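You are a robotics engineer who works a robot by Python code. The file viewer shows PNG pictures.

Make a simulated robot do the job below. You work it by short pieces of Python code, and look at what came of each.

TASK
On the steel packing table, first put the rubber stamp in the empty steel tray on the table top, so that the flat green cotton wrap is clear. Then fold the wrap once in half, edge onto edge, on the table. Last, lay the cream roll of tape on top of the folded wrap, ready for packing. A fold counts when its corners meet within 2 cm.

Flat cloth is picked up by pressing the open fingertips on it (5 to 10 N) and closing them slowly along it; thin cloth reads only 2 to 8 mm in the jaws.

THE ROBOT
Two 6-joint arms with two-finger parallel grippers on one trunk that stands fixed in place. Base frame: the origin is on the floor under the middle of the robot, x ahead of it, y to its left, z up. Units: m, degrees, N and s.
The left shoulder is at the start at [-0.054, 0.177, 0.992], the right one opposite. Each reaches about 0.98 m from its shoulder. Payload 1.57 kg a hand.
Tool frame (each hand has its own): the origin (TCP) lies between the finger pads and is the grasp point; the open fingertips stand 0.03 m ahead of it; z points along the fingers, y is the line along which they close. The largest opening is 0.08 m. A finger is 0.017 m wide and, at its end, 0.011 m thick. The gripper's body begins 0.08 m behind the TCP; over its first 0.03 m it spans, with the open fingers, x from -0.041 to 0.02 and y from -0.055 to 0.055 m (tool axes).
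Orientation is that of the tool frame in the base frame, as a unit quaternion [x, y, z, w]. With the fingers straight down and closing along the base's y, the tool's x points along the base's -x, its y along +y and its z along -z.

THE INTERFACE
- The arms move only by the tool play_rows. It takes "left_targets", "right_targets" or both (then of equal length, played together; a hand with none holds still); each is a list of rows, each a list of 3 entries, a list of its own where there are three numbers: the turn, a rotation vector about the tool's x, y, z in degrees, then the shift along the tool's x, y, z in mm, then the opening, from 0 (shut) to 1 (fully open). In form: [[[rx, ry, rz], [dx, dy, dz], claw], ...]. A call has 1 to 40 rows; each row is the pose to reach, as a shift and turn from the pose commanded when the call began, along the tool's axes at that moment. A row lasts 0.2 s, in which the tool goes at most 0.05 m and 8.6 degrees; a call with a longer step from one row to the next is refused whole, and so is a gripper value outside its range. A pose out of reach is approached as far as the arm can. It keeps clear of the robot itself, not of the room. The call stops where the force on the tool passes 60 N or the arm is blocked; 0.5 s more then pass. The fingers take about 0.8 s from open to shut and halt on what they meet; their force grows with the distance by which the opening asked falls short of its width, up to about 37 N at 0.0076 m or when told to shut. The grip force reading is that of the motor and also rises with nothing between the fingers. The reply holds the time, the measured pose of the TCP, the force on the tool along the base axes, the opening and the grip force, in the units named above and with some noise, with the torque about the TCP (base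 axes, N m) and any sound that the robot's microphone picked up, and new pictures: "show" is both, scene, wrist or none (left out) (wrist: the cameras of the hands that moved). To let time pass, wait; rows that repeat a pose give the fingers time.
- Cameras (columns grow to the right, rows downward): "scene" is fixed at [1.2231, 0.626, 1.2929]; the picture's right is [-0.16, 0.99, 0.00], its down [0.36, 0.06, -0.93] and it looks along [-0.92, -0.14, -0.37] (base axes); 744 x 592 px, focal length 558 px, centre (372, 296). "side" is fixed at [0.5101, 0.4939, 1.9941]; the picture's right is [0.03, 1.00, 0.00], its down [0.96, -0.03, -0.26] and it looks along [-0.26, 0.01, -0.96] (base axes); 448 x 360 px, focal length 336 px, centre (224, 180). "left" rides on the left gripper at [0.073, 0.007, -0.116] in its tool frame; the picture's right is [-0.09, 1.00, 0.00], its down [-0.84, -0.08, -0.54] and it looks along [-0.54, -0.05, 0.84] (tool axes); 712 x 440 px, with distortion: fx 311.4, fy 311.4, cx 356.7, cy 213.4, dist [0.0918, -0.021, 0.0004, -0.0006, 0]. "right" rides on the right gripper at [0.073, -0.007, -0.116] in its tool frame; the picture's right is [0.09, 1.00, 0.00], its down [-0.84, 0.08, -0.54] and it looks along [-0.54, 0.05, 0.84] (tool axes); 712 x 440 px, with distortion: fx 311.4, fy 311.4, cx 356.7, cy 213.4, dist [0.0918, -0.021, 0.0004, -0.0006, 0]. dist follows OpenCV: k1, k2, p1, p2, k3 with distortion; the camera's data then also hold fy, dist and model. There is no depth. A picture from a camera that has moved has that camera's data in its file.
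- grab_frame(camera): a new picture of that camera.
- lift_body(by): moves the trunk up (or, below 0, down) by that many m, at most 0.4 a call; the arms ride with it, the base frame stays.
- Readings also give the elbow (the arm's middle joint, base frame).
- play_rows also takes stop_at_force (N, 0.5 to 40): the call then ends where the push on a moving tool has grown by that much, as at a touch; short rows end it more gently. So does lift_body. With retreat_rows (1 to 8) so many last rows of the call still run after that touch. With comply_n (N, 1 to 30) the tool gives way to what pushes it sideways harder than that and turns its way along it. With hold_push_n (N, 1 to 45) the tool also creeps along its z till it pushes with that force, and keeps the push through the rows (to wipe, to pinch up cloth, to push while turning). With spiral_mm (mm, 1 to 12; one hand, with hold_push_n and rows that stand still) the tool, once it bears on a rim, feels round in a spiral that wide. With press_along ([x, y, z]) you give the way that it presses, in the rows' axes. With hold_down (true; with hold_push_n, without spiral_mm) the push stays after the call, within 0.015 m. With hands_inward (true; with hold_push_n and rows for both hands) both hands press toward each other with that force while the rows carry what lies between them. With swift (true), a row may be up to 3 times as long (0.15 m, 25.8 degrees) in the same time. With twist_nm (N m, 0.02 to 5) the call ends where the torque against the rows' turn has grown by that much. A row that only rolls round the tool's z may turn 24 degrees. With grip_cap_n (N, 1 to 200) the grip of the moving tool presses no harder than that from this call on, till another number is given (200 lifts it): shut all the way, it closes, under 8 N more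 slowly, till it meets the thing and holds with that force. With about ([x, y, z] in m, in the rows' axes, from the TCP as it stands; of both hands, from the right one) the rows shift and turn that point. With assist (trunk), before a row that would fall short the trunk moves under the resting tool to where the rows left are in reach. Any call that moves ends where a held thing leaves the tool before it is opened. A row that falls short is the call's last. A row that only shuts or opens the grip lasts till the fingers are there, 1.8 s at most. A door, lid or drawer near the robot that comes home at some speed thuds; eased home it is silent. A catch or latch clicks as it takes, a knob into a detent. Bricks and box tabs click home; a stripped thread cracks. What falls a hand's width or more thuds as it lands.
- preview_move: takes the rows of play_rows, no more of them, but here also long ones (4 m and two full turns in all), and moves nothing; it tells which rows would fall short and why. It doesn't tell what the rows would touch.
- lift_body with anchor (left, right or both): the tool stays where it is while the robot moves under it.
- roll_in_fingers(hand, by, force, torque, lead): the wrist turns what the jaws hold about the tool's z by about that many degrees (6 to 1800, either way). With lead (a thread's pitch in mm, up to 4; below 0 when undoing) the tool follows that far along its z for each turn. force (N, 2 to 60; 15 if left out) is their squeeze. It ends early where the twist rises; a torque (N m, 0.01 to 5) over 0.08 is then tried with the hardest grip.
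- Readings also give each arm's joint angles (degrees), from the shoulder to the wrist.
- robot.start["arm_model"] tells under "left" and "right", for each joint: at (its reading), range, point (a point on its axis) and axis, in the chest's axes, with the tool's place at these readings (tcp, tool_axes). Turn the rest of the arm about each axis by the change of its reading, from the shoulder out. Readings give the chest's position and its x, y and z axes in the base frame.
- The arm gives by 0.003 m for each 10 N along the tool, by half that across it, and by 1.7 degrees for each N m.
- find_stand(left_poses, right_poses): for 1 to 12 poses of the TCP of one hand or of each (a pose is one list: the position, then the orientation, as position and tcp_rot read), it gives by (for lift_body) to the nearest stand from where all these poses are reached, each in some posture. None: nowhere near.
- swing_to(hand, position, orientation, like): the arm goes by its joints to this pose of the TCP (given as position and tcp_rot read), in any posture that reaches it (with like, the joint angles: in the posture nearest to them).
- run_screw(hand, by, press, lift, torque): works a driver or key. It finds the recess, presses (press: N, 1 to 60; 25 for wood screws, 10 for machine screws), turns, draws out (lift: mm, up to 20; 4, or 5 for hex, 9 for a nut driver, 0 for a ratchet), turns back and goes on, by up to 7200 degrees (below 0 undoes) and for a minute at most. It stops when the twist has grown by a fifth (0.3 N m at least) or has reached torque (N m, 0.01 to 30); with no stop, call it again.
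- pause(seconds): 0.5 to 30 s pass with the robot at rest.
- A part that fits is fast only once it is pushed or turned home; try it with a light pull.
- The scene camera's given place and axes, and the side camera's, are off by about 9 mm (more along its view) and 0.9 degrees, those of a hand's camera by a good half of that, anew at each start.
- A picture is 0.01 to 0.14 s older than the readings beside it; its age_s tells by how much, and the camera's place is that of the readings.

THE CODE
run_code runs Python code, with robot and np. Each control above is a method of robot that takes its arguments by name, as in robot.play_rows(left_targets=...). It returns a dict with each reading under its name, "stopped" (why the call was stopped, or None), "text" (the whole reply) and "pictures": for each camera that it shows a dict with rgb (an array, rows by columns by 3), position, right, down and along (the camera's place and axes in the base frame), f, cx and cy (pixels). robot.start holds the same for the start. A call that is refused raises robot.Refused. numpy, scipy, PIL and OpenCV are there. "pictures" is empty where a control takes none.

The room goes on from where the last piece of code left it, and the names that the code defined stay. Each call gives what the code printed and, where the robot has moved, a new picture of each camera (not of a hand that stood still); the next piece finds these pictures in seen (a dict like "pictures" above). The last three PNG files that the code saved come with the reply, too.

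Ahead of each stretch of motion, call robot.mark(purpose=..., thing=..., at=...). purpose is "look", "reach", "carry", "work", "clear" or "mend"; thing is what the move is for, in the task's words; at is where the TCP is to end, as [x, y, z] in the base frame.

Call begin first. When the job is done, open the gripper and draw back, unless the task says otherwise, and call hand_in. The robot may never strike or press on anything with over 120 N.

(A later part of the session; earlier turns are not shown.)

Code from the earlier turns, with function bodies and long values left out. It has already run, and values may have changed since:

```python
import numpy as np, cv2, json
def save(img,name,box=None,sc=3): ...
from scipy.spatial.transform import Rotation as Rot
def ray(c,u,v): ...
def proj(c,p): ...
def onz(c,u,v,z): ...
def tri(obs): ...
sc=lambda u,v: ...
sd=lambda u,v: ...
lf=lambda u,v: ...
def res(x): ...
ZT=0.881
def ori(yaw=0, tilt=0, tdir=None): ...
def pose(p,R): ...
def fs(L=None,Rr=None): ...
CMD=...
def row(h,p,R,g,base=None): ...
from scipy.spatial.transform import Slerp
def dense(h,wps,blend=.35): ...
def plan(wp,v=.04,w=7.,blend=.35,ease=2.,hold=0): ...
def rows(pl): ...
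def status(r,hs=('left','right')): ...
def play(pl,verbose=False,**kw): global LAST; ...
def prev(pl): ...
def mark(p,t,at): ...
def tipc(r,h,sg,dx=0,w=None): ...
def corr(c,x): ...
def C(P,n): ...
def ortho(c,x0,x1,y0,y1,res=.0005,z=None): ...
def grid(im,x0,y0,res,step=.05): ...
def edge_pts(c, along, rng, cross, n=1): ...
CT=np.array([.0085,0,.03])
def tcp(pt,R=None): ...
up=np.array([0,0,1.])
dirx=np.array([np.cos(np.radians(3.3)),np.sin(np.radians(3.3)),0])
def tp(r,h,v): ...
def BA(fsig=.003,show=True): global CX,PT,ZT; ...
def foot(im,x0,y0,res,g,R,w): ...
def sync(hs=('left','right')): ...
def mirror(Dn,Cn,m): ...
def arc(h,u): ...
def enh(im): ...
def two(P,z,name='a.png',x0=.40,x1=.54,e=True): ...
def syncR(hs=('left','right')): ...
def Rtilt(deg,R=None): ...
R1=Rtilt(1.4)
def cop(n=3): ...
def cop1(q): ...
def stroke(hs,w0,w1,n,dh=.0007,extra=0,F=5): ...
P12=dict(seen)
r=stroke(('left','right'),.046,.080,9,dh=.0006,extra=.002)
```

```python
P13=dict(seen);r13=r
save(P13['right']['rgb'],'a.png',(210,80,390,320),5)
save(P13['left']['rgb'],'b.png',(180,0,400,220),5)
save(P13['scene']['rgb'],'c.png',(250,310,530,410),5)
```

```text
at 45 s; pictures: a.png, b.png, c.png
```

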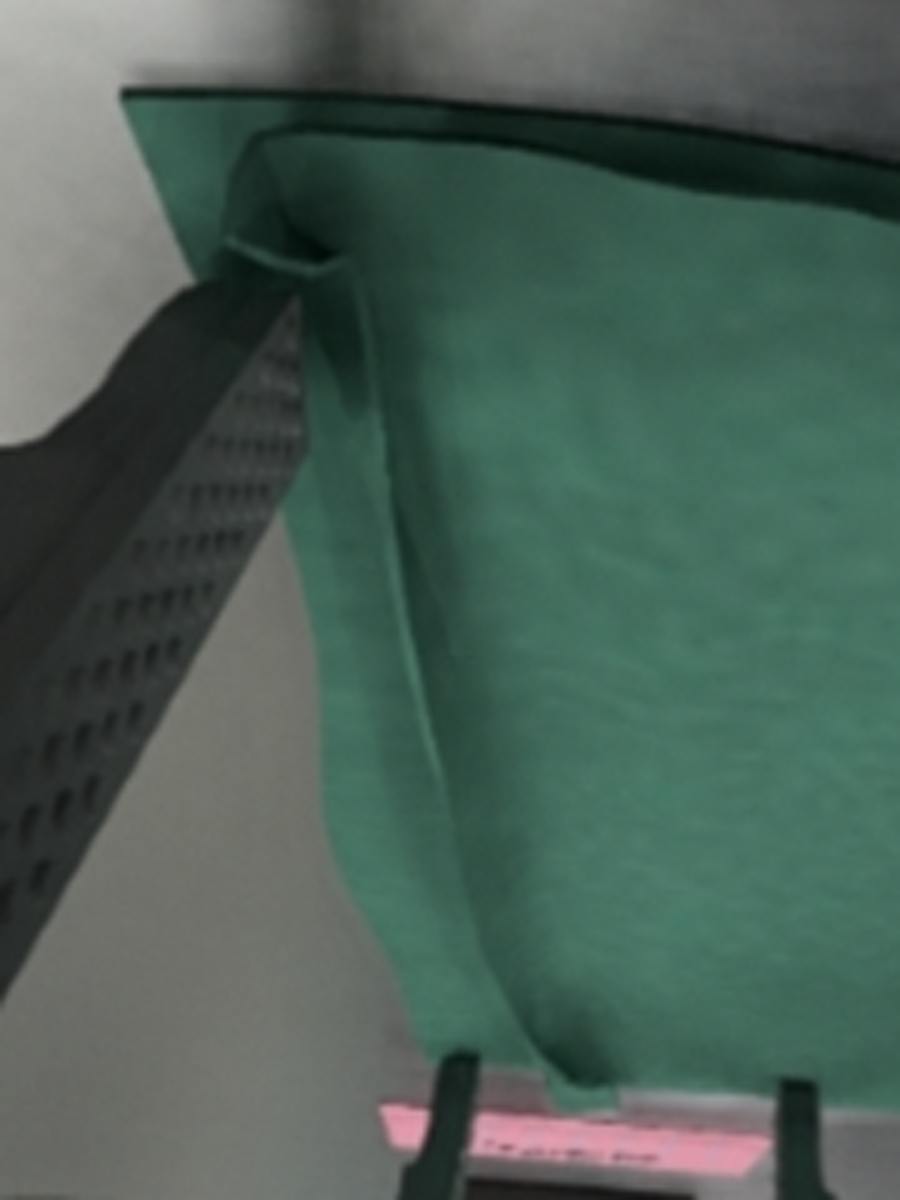

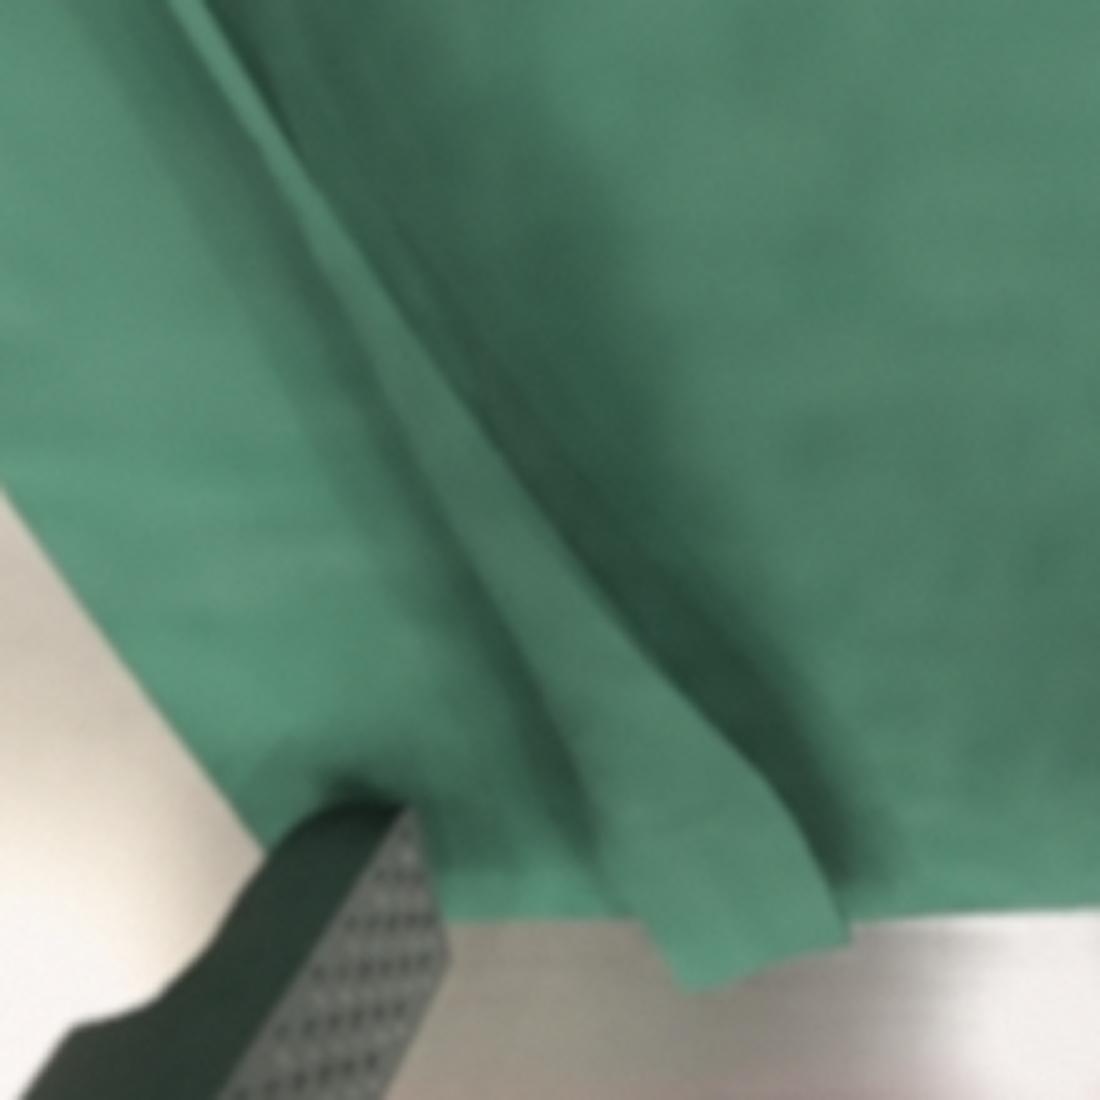

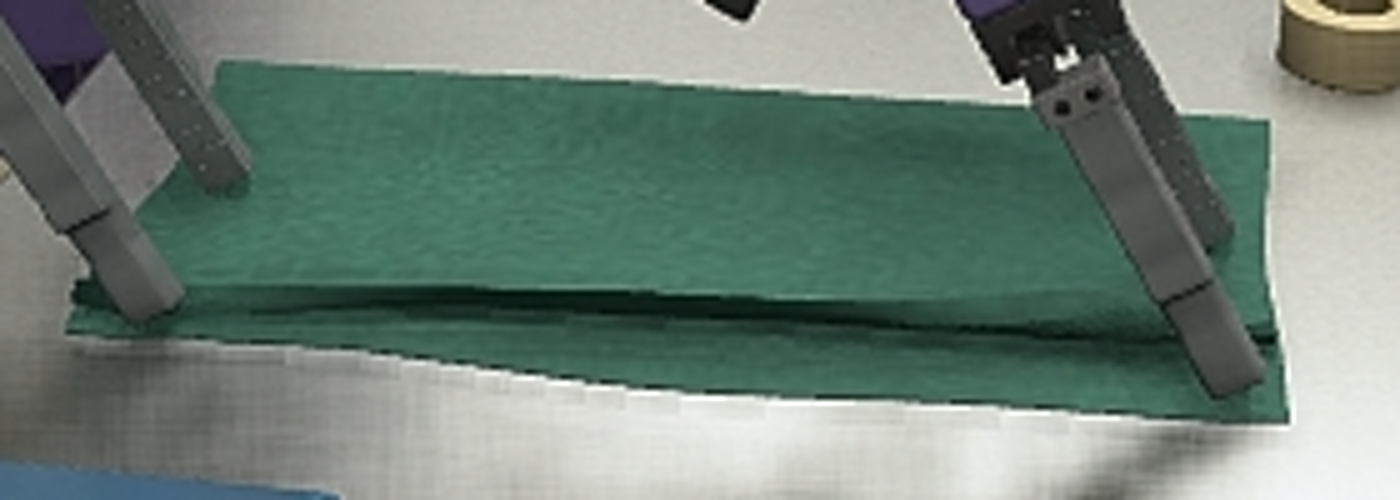

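```python
cr,cl,cs=C(P13,'right'),C(P13,'left'),C(P13,'scene')
ra=lambda u,v:(210+u/5,80+v/5);lb=lambda u,v:(180+u/5,v/5);s3=lambda u,v:(250+u/5,310+v/5)
print('D',onz(cr,*ra(121,95),ZT),onz(cs,*s3(65,333),ZT),'C',onz(cs,*s3(1291,424),ZT),onz(cr,*ra(430,1058),ZT))
print('B up',tri([(cl,lb(850,940)),(cr,ra(620,1108))]),'apex',tri([(cl,lb(685,992)),(cr,ra(553,1110))]))
def ony(c,u,v,y):
    o,d=ray(c,u,v);return o+d*(y-o[1])/d[1]
for uv in [(900,215),(700,195),(560,150),(400,135),(262,135),(235,175),(225,240),(305,272),(345,258)]: print(uv,ony(cr,*ra(*uv),.357),onz(cr,*ra(*uv),ZT+.002))
print('fold',onz(cr,671,167,ZT+.007),onz(cl,606,194,ZT+.010),onz(cs,*s3(218,62),ZT+.012),onz(cs,*s3(1270,122),ZT+.012))
for uv in [(850,940),(765,775),(600,590),(400,320),(200,0)]: print('edge',uv,[onz(cl,*lb(*uv),ZT+z) for z in(.005,.010,.015)])
for uv in [(640,920),(600,850),(500,620),(350,320)]: print('base',uv,onz(cl,*lb(*uv),ZT+.003))
```

```text
D [0.5244 0.3593 0.8813] [0.5264 0.3586 0.8813] C [0.5181 0.7144 0.8813] [0.5145 0.7054 0.8813]
B up (array([0.4618, 0.7072, 0.8901]), [array([ 1.6, -0.4]), array([-0.6,  0. ])]) apex (array([0.4794, 0.7152, 0.8907]), [array([ 0.3, -0.2]), array([-0.1,  0. ])])
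(900, 215) [0.4624 0.357  0.8835] [0.4624 0.3573 0.8833]
(700, 195) [0.4787 0.357  0.8844] [0.4787 0.3582 0.8833]
(560, 150) [0.4902 0.357  0.882 ] [0.4901 0.3556 0.8833]
(400, 135) [0.5026 0.357  0.883 ] [0.5025 0.3566 0.8833]
(262, 135) [0.5127 0.357  0.8851] [0.5133 0.359  0.8833]
(235, 175) [0.5139 0.357  0.8894] [0.5162 0.3639 0.8833]
(225, 240) [0.5135 0.357  0.8957] [0.5183 0.3721 0.8833]
(305, 272) [0.5074 0.357  0.8975] [0.5119 0.3747 0.8833]
(345, 258) [0.5048 0.357  0.8957] [0.5082 0.3721 0.8833]
fold [0.3457 0.3571 0.8883] [0.3335 0.7228 0.8913] [0.3534 0.3548 0.8933] [0.3411 0.7181 0.8933]
edge (850, 940) [array([0.4627, 0.7137, 0.8863]), array([0.4625, 0.7056, 0.8913]), array([0.4623, 0.6976, 0.8963])]
edge (765, 775) [array([0.4689, 0.6864, 0.8863]), array([0.4684, 0.68  , 0.8913]), array([0.4678, 0.6736, 0.8963])]
edge (600, 590) [array([0.479 , 0.6643, 0.8863]), array([0.4778, 0.6592, 0.8913]), array([0.4767, 0.6541, 0.8963])]
edge (400, 320) [array([0.4867, 0.6422, 0.8863]), array([0.4851, 0.6384, 0.8913]), array([0.4835, 0.6347, 0.8963])]
edge (200, 0) [array([0.491 , 0.6249, 0.8863]), array([0.4891, 0.6222, 0.8913]), array([0.4873, 0.6194, 0.8963])]
base (640, 920) [0.4838 0.7114 0.8843]
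base (600, 850) [0.4855 0.6992 0.8843]
base (500, 620) [0.4875 0.6691 0.8843]
base (350, 320) [0.4903 0.6437 0.8843]
at 45 s; pictures: none, as the robot has not moved
```

```python
Rv=ori(93.3,8);W0=.016
R2=Rtilt(np.degrees(.0007/(W0+.007)),Rv)
Gl=np.array([.439,.684,ZT])
p,R=CMD['left'];t0=p+R.apply(CT)
mark('mend','green cotton wrap',tcp(Gl+up*.001,R2))
pl=plan({'left':[(p+up*.020,R,1.),(tcp(Gl+up*.022,R2),R2,W0/.08),(tcp(Gl+up*.006,R2),R2,W0/.08)]},v=.014,w=4.5,ease=1,blend=.15,hold=1)
print(np.array([np.r_[q[0]+q[1].apply(CT),q[2]] for q in pl['left']]))
if 'every row' in prev(pl):
    r=play(pl);print(tp(r,'left',CT))
```

```text
[[0.4607 0.6923 0.8889 1.    ]
 [0.4603 0.6922 0.9013 0.9869]
 [0.4563 0.6907 0.9024 0.8406]
 [0.4524 0.6892 0.9024 0.6944]
 [0.4484 0.6877 0.9025 0.5481]
 [0.4445 0.6861 0.9027 0.4019]
 [0.4405 0.6846 0.9029 0.2556]
 [0.439  0.684  0.8936 0.2   ]
 [0.439  0.684  0.8873 0.2   ]
 [0.439  0.684  0.8873 0.2   ]]
10 rows: every row is in reach
t 46.8 stopped None
left [0.4378 0.6878 0.9137] cmd [0.4378 0.6882 0.9182] dR [ 0.3  0.2 -0. ] F [0.1, -0.3, 0.0] w 0.0158 gf 0.0 j [46.3, 47.1, 0.0, 94.8, 1.6, 77.4, 47.6]
[0.4392 0.6835 0.8828]
at 47 s; pictures: scene, left, side
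```

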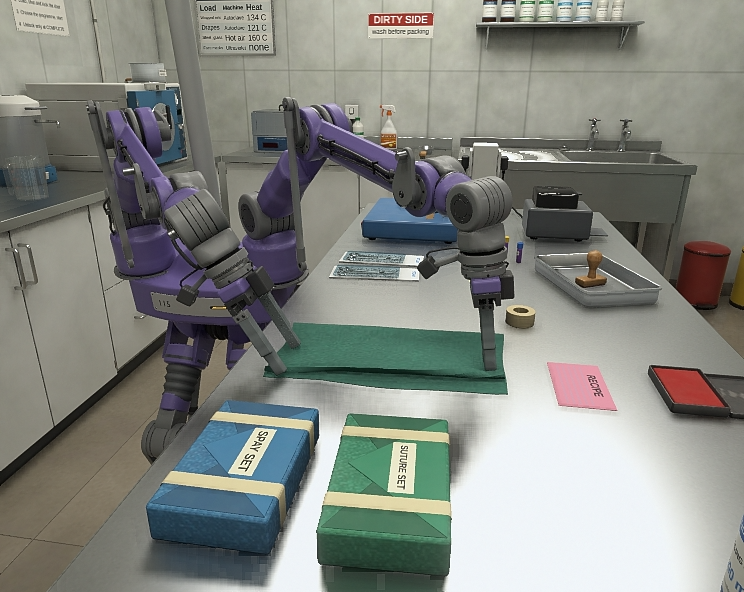

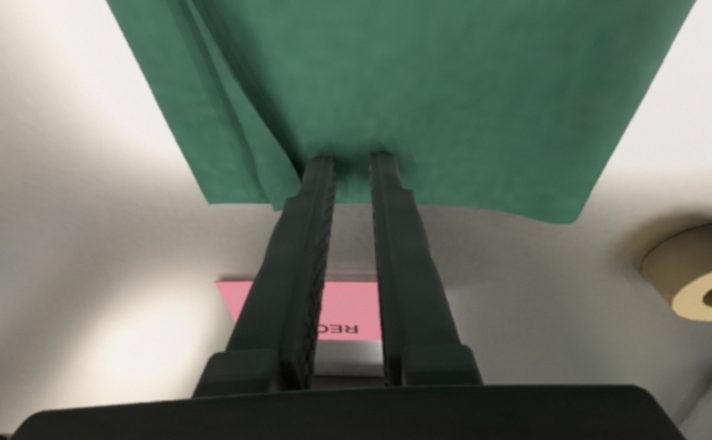

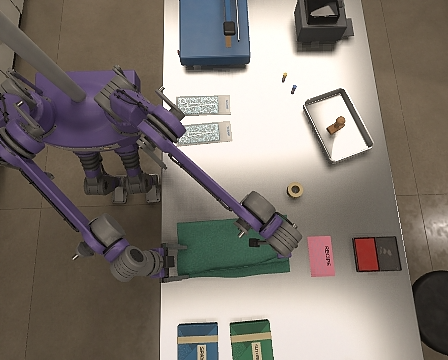

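```python
syncR(('left',))
def stroke(h,w0,w1,n,dh=.0007,extra=0,F=5,pre=0):
    p,R=CMD[h];sl=np.degrees(np.arcsin(R.apply([0,-1,0])[2]));L=[(p,R,w0/.08)]*pre
    for k in np.arange(1,n+1)/n:
        w=w0+(w1-w0)*k
        L.append((p+dirx*((w-w0)/2+extra*k),Rtilt(np.degrees(dh/(w+.007))-sl,R),w/.08))
    r=play({h:L},hold_push_n=F,press_along=R.inv().apply([0,0,-1]).tolist());cop1(r);return r
r=stroke('left',.016,.052,9,dh=.0008,pre=4)
P14=r['pictures']
```

```text
t 49.8 stopped None
left [0.4557 0.6882 0.9134] cmd [0.4557 0.6882 0.9134] dR [0. 0. 0.] F [-0.1, 0.7, 5.1] w 0.0521 gf 0.3 j [45.0, 51.2, 0.0, 91.2, 0.3, 78.6, 48.7]
left F [-0.1  0.7  5.1] T [-0.04  0.2   0.02] cop mm -39.3 slope 0.0109 tip [0.4563 0.6839 0.8825]
right F [-0.8  0.4  5.3] T [ 0.07  0.09 -0.03] cop mm -11.8 slope 0.0075 tip [0.4726 0.3761 0.8829]
at 50 s; pictures: scene, left, side
```

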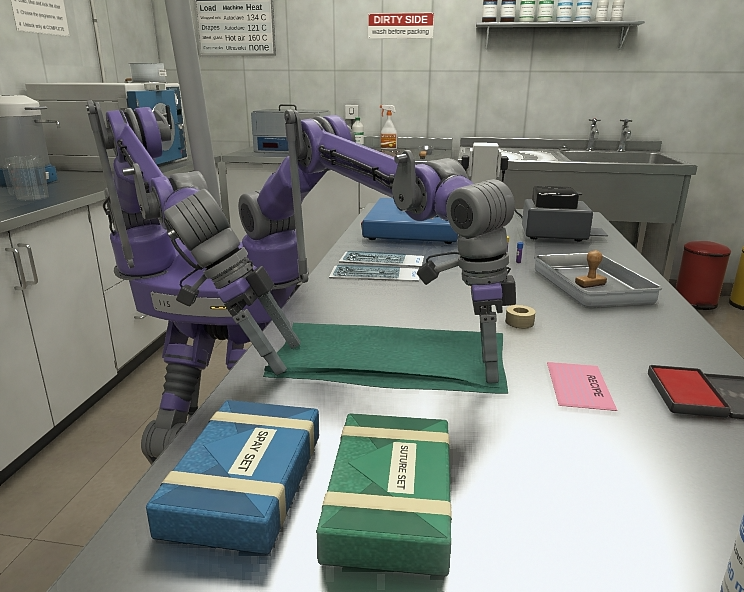

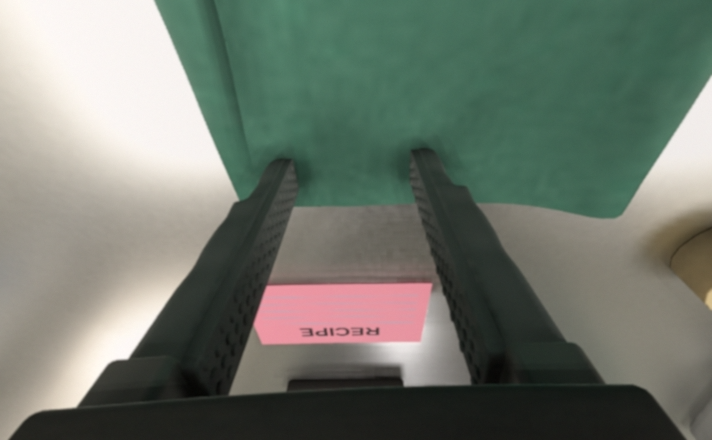

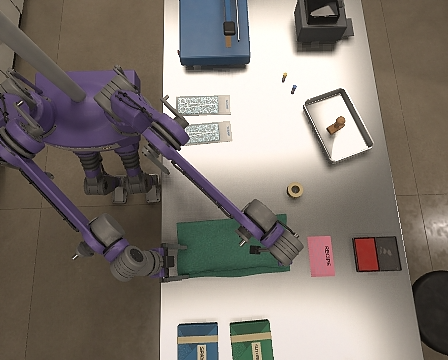

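```python
P14=dict(seen);r14=r
P14['right']=robot.grab_frame(camera='right')['pictures']['right']
save(P14['right']['rgb'],'a.png',(210,80,390,320),5)
save(enh(P14['left']['rgb']),'b.png',(140,0,360,220),5)
save(P14['scene']['rgb'],'c.png',(250,310,530,410),5)
```

```text
at 50 s; pictures: a.png, b.png, c.png
```

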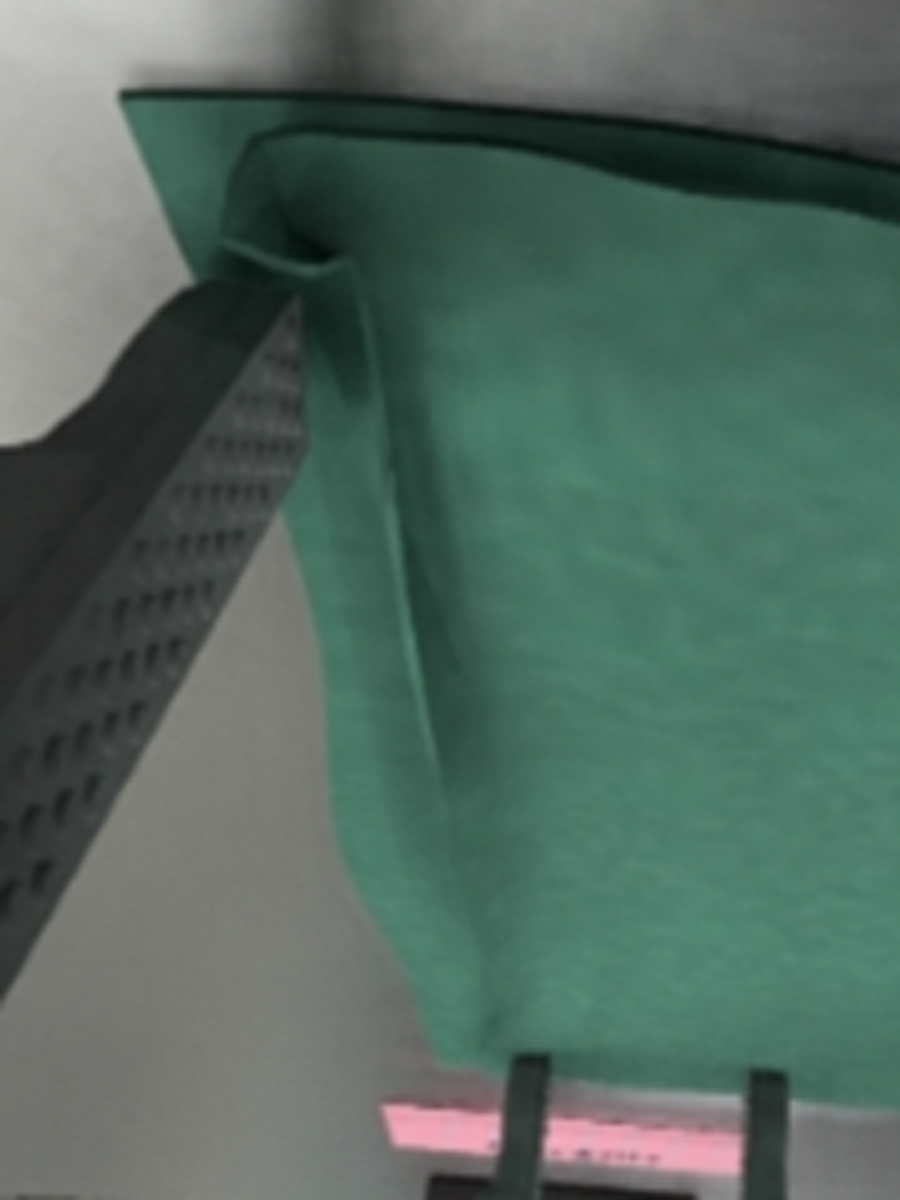

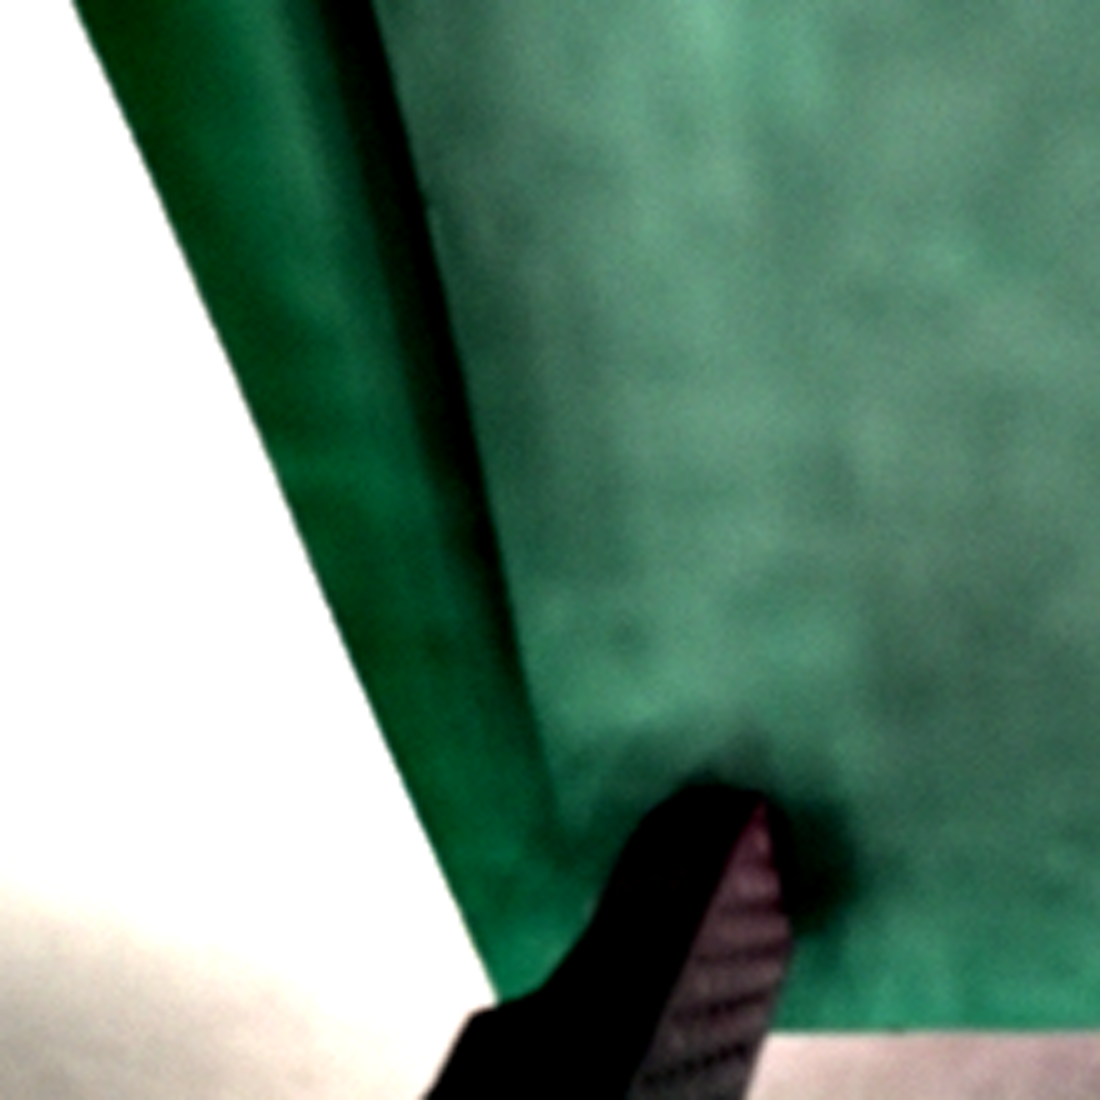

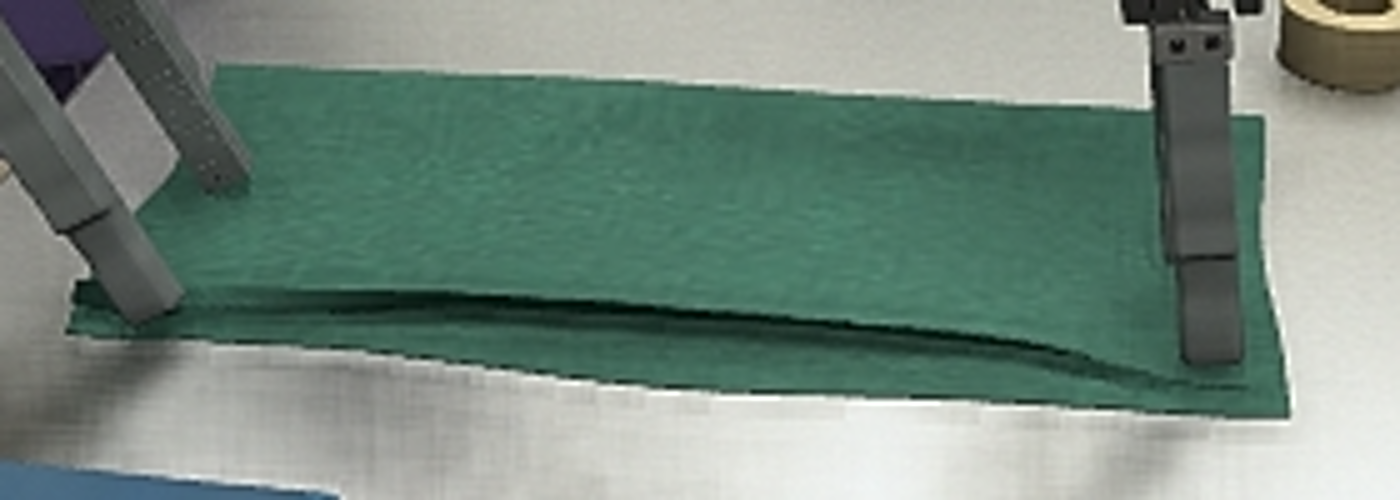

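```python
r=stroke('left',.052,.066,4,dh=.0004)
syncR(('right',))
p,R=CMD['right']
mark('mend','green cotton wrap',p+up*.03)
r=play(plan({'right':[(p+up*.030+dirx*.004,R,1.)]},v=.012,ease=1))
```

```text
t 51.0 stopped None
left [0.4626 0.6894 0.912 ] cmd [0.4626 0.6894 0.912 ] dR [0. 0. 0.] F [-0.4, 0.7, 4.9] w 0.0662 gf 0.0 j [44.4, 52.9, 0.0, 89.5, -0.1, 78.9, 49.3]
left F [-0.4  0.7  4.9] T [-0.02  0.07 -0.01] cop mm -12.3 slope 0.0052 tip [0.463  0.6851 0.8811]
right F [0.1 0.4 4.6] T [0.04 0.1  0.  ] cop mm -22.0 slope 0.0075 tip [0.4726 0.3761 0.8829]
t 52.3 stopped None
right [0.4792 0.3689 0.9407] cmd [0.4768 0.3685 0.9431] dR [ 0.1  0.3 -0.1] F [0.2, -0.3, -0.8] w 0.0796 gf 0.1 j [-40.5, 48.3, 0.0, 92.9, 20.0, 66.1, -59.1]
at 52 s; pictures: scene, right, left, side
```

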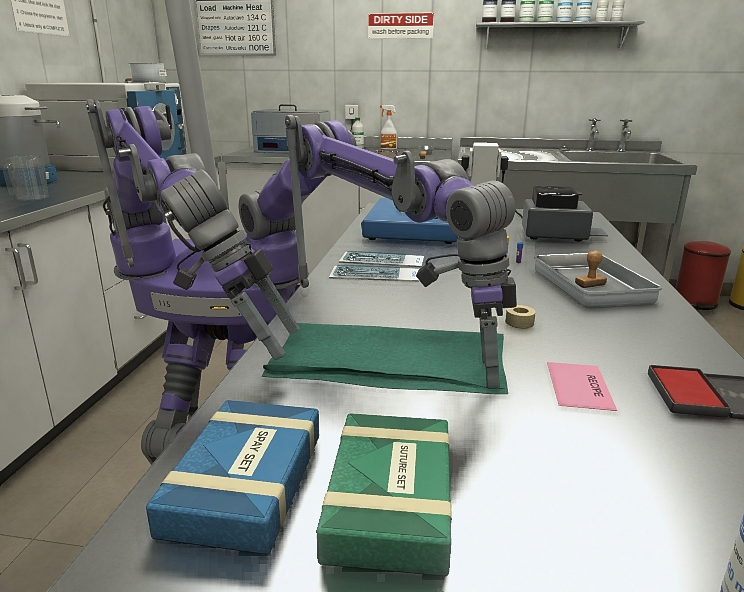

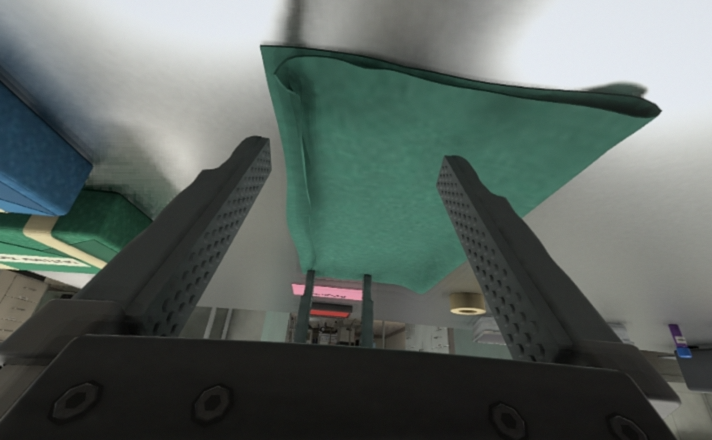

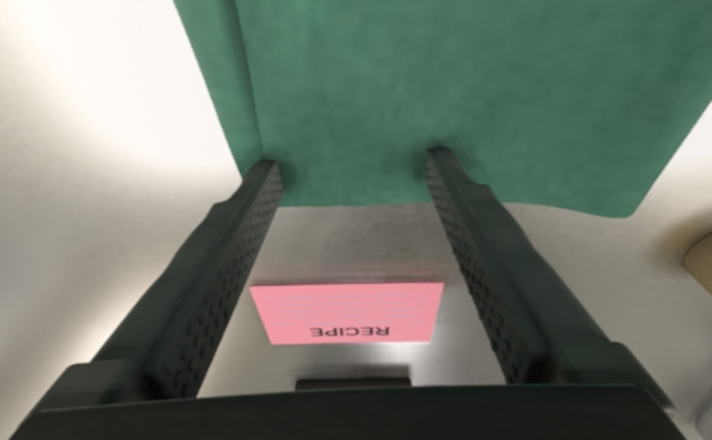

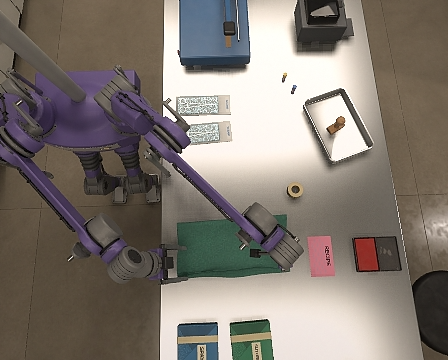

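```python
P15=dict(seen);r15=r
save(P15['right']['rgb'],'a.png',(240,30,400,290),5)
save(P15['scene']['rgb'],'c.png',(250,310,530,410),5)
save(P15['right']['rgb'],'b.png',(250,35,350,125),12)
```

```text
at 52 s; pictures: a.png, c.png, b.png
```

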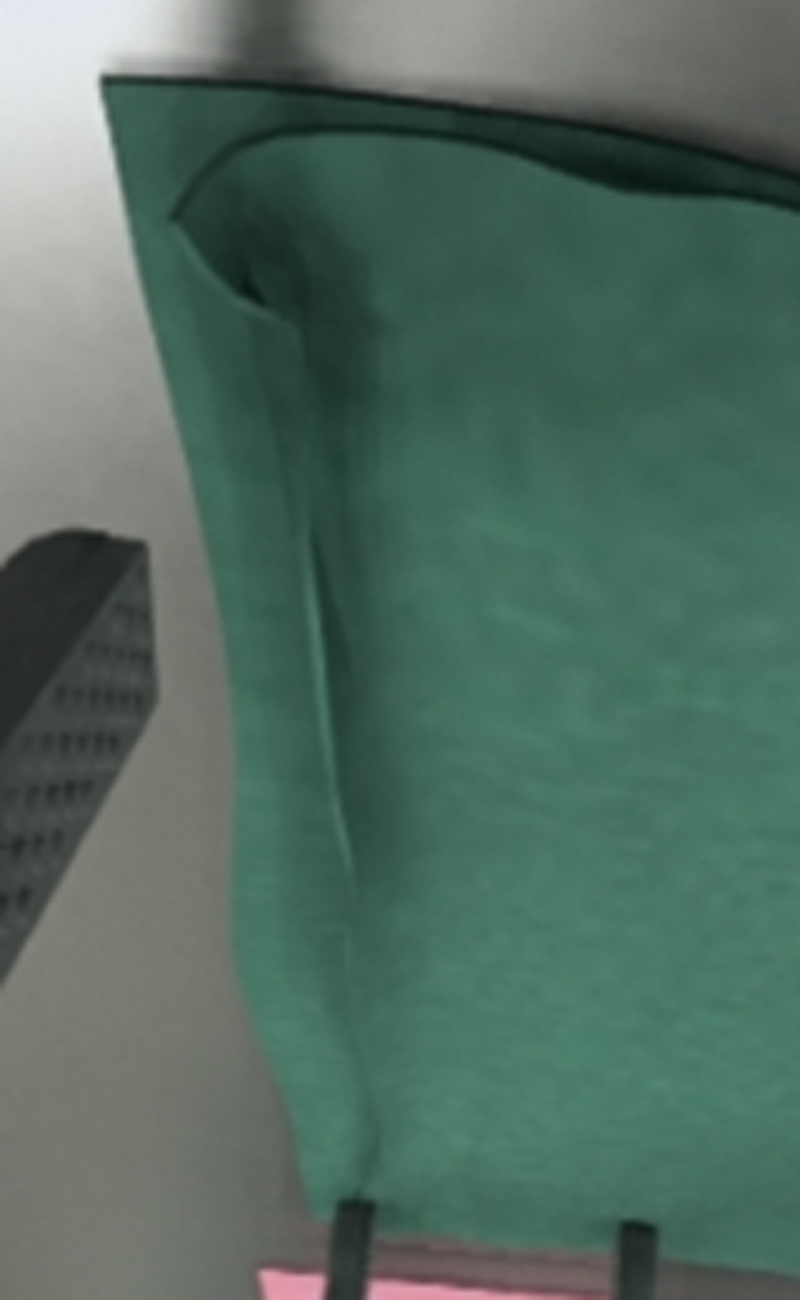

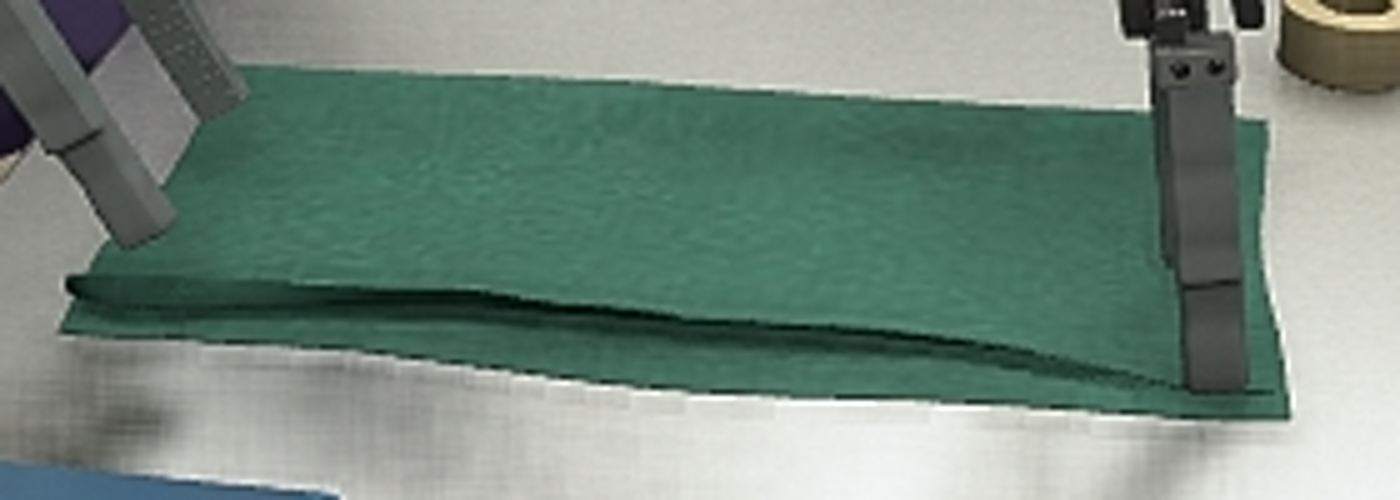

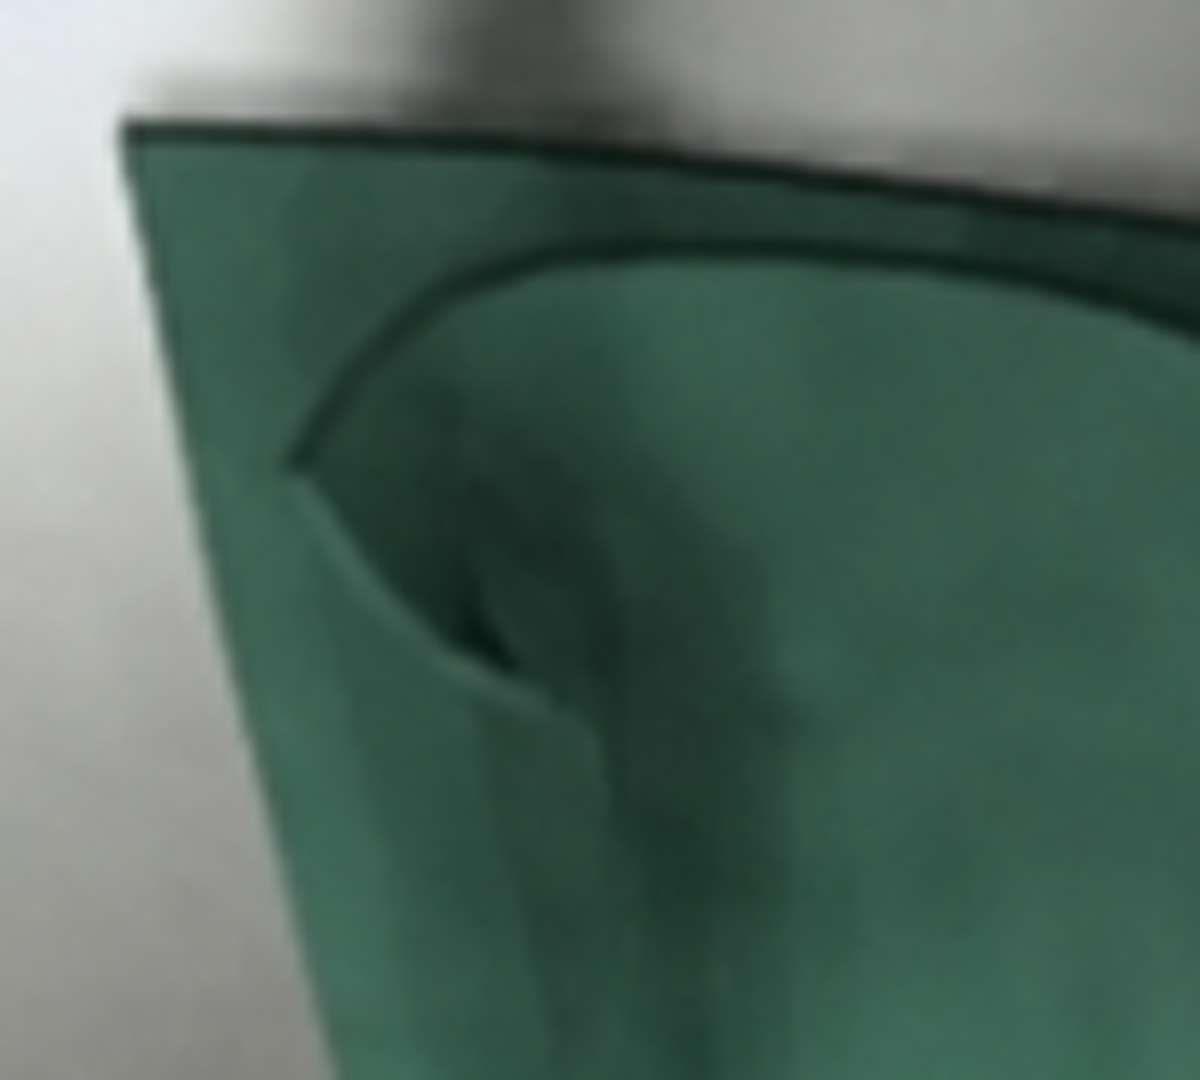

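```python
cr,cs=C(P15,'right'),C(P15,'scene')
rb=lambda u,v:(250+u/12,35+v/12)
print('D',onz(cr,*rb(122,135),ZT),onz(cs,*s3(60,331),ZT))
print('apex',tri([(cr,rb(295,468)),(cs,s3(67,287))]))
for uv in [(1200,335),(900,262),(600,250),(440,300),(295,468),(450,665),(590,725)]: print(uv,[ony(cr,*rb(*uv),y) for y in(.356,.362)])
for uv in [(305,450),(312,560),(325,700),(345,860)]: print('edge',uv,[onz(cr,240+uv[0]/5,30+uv[1]/5,ZT+z) for z in(.008,.013)])
cl=C(P15,'left');print('L upper edge',onz(cl,262,150,ZT+.002),'lower',onz(cl,230,150,ZT))
for lean in (15,20,25):
    Rq=ori(93.3,lean);print(lean,robot.preview_move(right_targets=[row('right',tcp([.505,.375,ZT],Rq),Rq,1)])['text'])
```

```text
D [0.5246 0.3594 0.8813] [0.5255 0.3568 0.8813]
apex (array([0.5177, 0.3589, 0.8936]), [array([-2.9, -5.4]), array([ 1.2, -0.9])])
(1200, 335) [array([0.4862, 0.356 , 0.886 ]), array([0.4861, 0.362 , 0.8784])]
(900, 262) [array([0.4969, 0.356 , 0.8849]), array([0.4975, 0.362 , 0.8772])]
(600, 250) [array([0.507 , 0.356 , 0.8869]), array([0.5083, 0.362 , 0.8794])]
(440, 300) [array([0.5119, 0.356 , 0.8907]), array([0.5135, 0.362 , 0.8834])]
(295, 468) [array([0.5152, 0.356 , 0.8995]), array([0.517 , 0.362 , 0.8928])]
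(450, 665) [array([0.5091, 0.356 , 0.9069]), array([0.5105, 0.362 , 0.9007])]
(590, 725) [array([0.5044, 0.356 , 0.9085]), array([0.5055, 0.362 , 0.9024])]
edge (305, 450) [array([0.5075, 0.3907, 0.8893]), array([0.5066, 0.3851, 0.8943])]
edge (312, 560) [array([0.5073, 0.4081, 0.8893]), array([0.5064, 0.4017, 0.8943])]
edge (325, 700) [array([0.5063, 0.4359, 0.8893]), array([0.5055, 0.4283, 0.8943])]
edge (345, 860) [array([0.504 , 0.4791, 0.8893]), array([0.5033, 0.4696, 0.8943])]
L upper edge [0.5028 0.6808 0.8833] lower [0.5174 0.6817 0.8813]
15 right hand would fall short: row 1 (row 1: the arm is stretched; short by 0.006 m and 2.0 degrees; the last pose is in reach with the trunk moved by 0.05 m; with assist the robot looks for a place from which the rows are in reach)
20 every row is in reach
25 every row is in reach
at 52 s; pictures: scene, side
```

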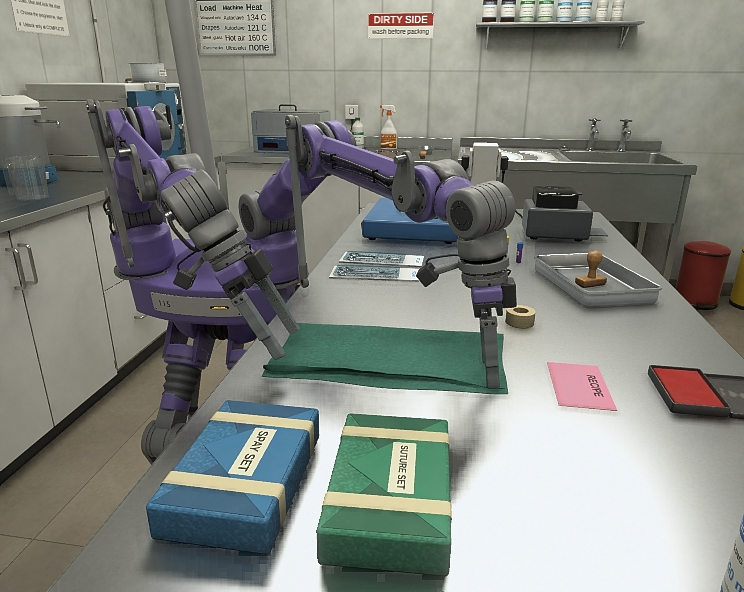

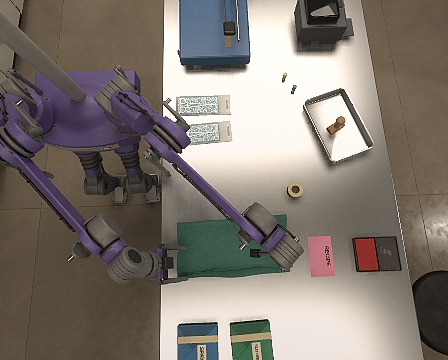

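```python
syncR(('right',))
W0=.020;Rq=ori(93.3,28)
R3=Rtilt(np.degrees(.0007/(W0+.007)),Rq)
Gr=np.array([.474,.376,ZT])
p,R=CMD['right']
mark('mend','green cotton wrap',tcp(Gr+up*.001,R3))
a=tcp(Gr+up*.028,R3)
L=[(p+(a-p)*k,Slerp([0,1],Rot.concatenate([R,R3]))(k),1+(W0/.08-1)*k) for k in(.25,.5,.75,1)]
L+=[(tcp(Gr+up*z,R3),R3,W0/.08) for z in(.026,.018,.011,.008,.008)]
r=play({'right':L});print(tp(r,'right',CT))
```

```text
t 54.1 stopped None
right [0.4733 0.3714 0.918 ] cmd [0.4736 0.3694 0.9198] dR [-0.1 -0.2 -0.1] F [0.6, 0.1, 0.3] w 0.0196 gf 0.0 j [-41.2, 48.8, 0.0, 95.9, 17.6, 66.4, -58.3]
[0.4737 0.3781 0.8876]
at 54 s; pictures: scene, right, side
```

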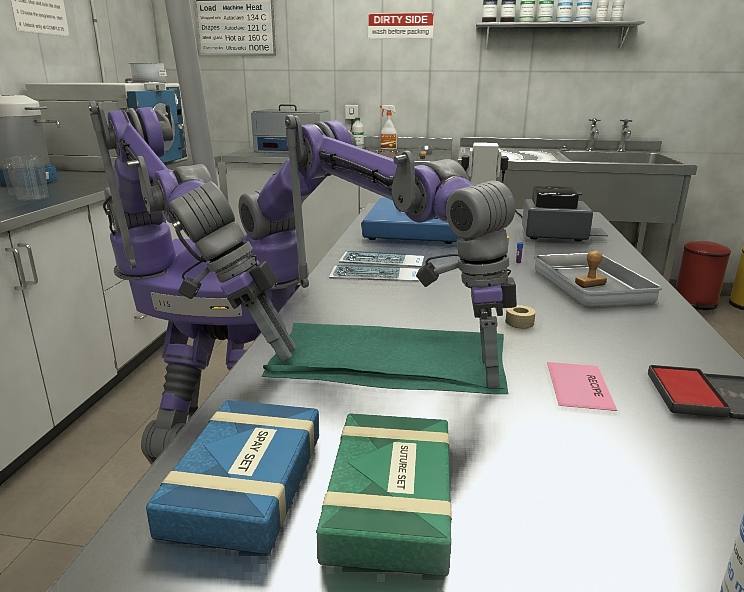

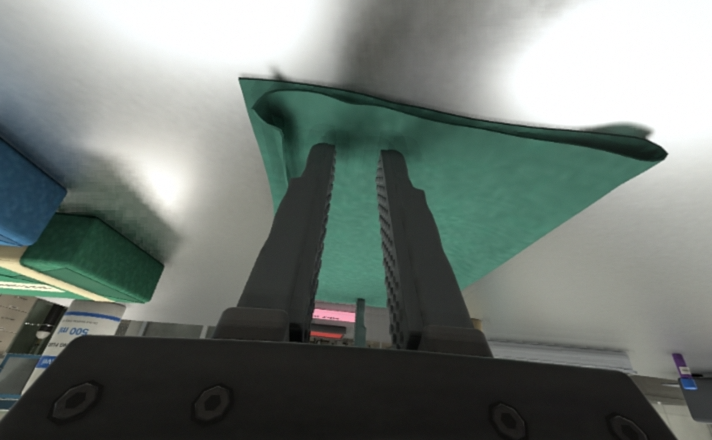

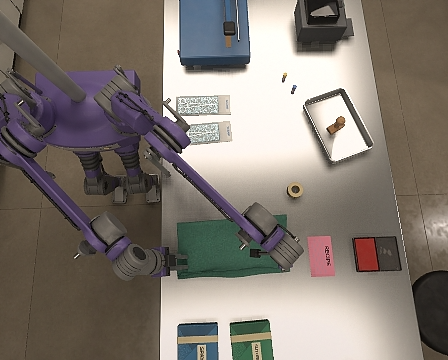

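```python
syncR(('right',))
r=stroke('right',.020,.052,8,dh=.0006,pre=5)
```

```text
t 57.0 stopped None
right [0.4868 0.3724 0.9123] cmd [0.4868 0.3724 0.9123] dR [0. 0. 0.] F [-0.6, -1.0, 3.8] w 0.0516 gf 0.0 j [-40.3, 52.5, 0.0, 93.5, 18.7, 67.5, -59.2]
left F [-1.2  0.7  5.8] T [-0.05  0.07  0.  ] cop mm -6.6 slope 0.0052 tip [0.4631 0.6851 0.8812]
right F [-0.6 -1.   3.8] T [ 0.05 -0.02  0.  ] cop mm 11.2 slope 0.0087 tip [0.4866 0.3791 0.8818]
at 57 s; pictures: scene, right, side
```

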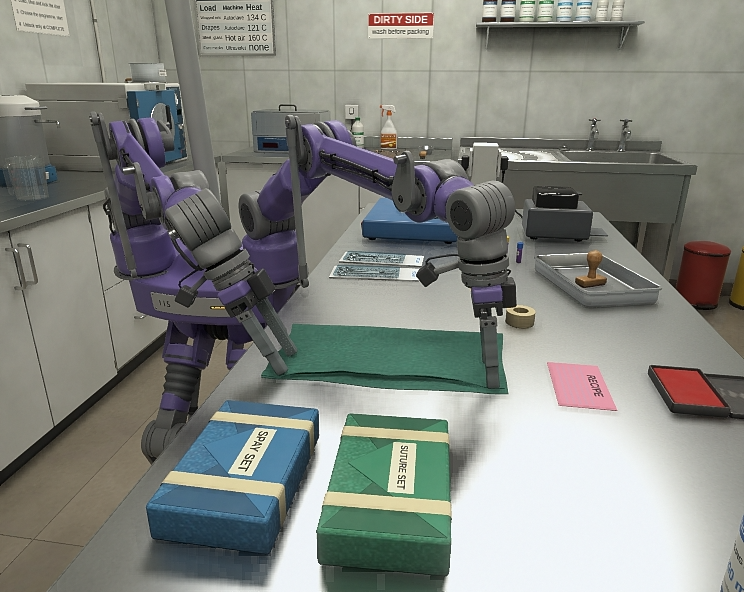

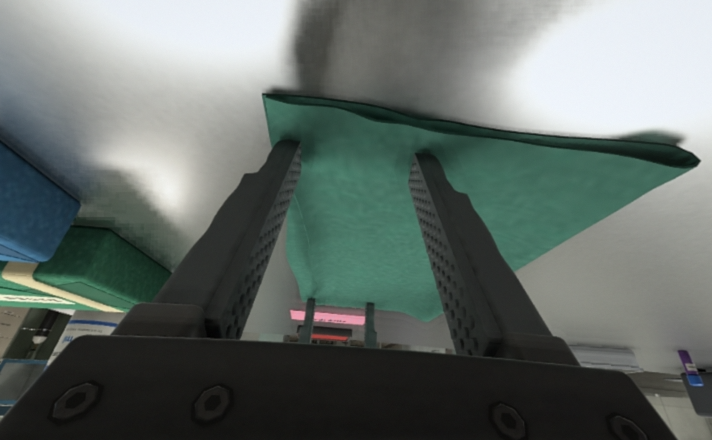

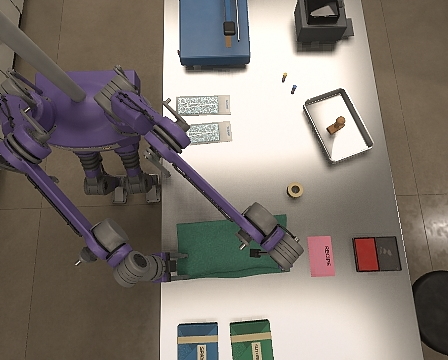

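```python
P16=dict(seen);r16=r
P16['left']=robot.grab_frame(camera='left')['pictures']['left']
save(P16['right']['rgb'],'a.png',(240,70,420,330),5)
save(P16['scene']['rgb'],'c.png',(250,310,530,410),5)
two(P16,ZT+.001,'b.png',.42,.56)
```

```text
at 57 s; pictures: a.png, c.png, b.png
```

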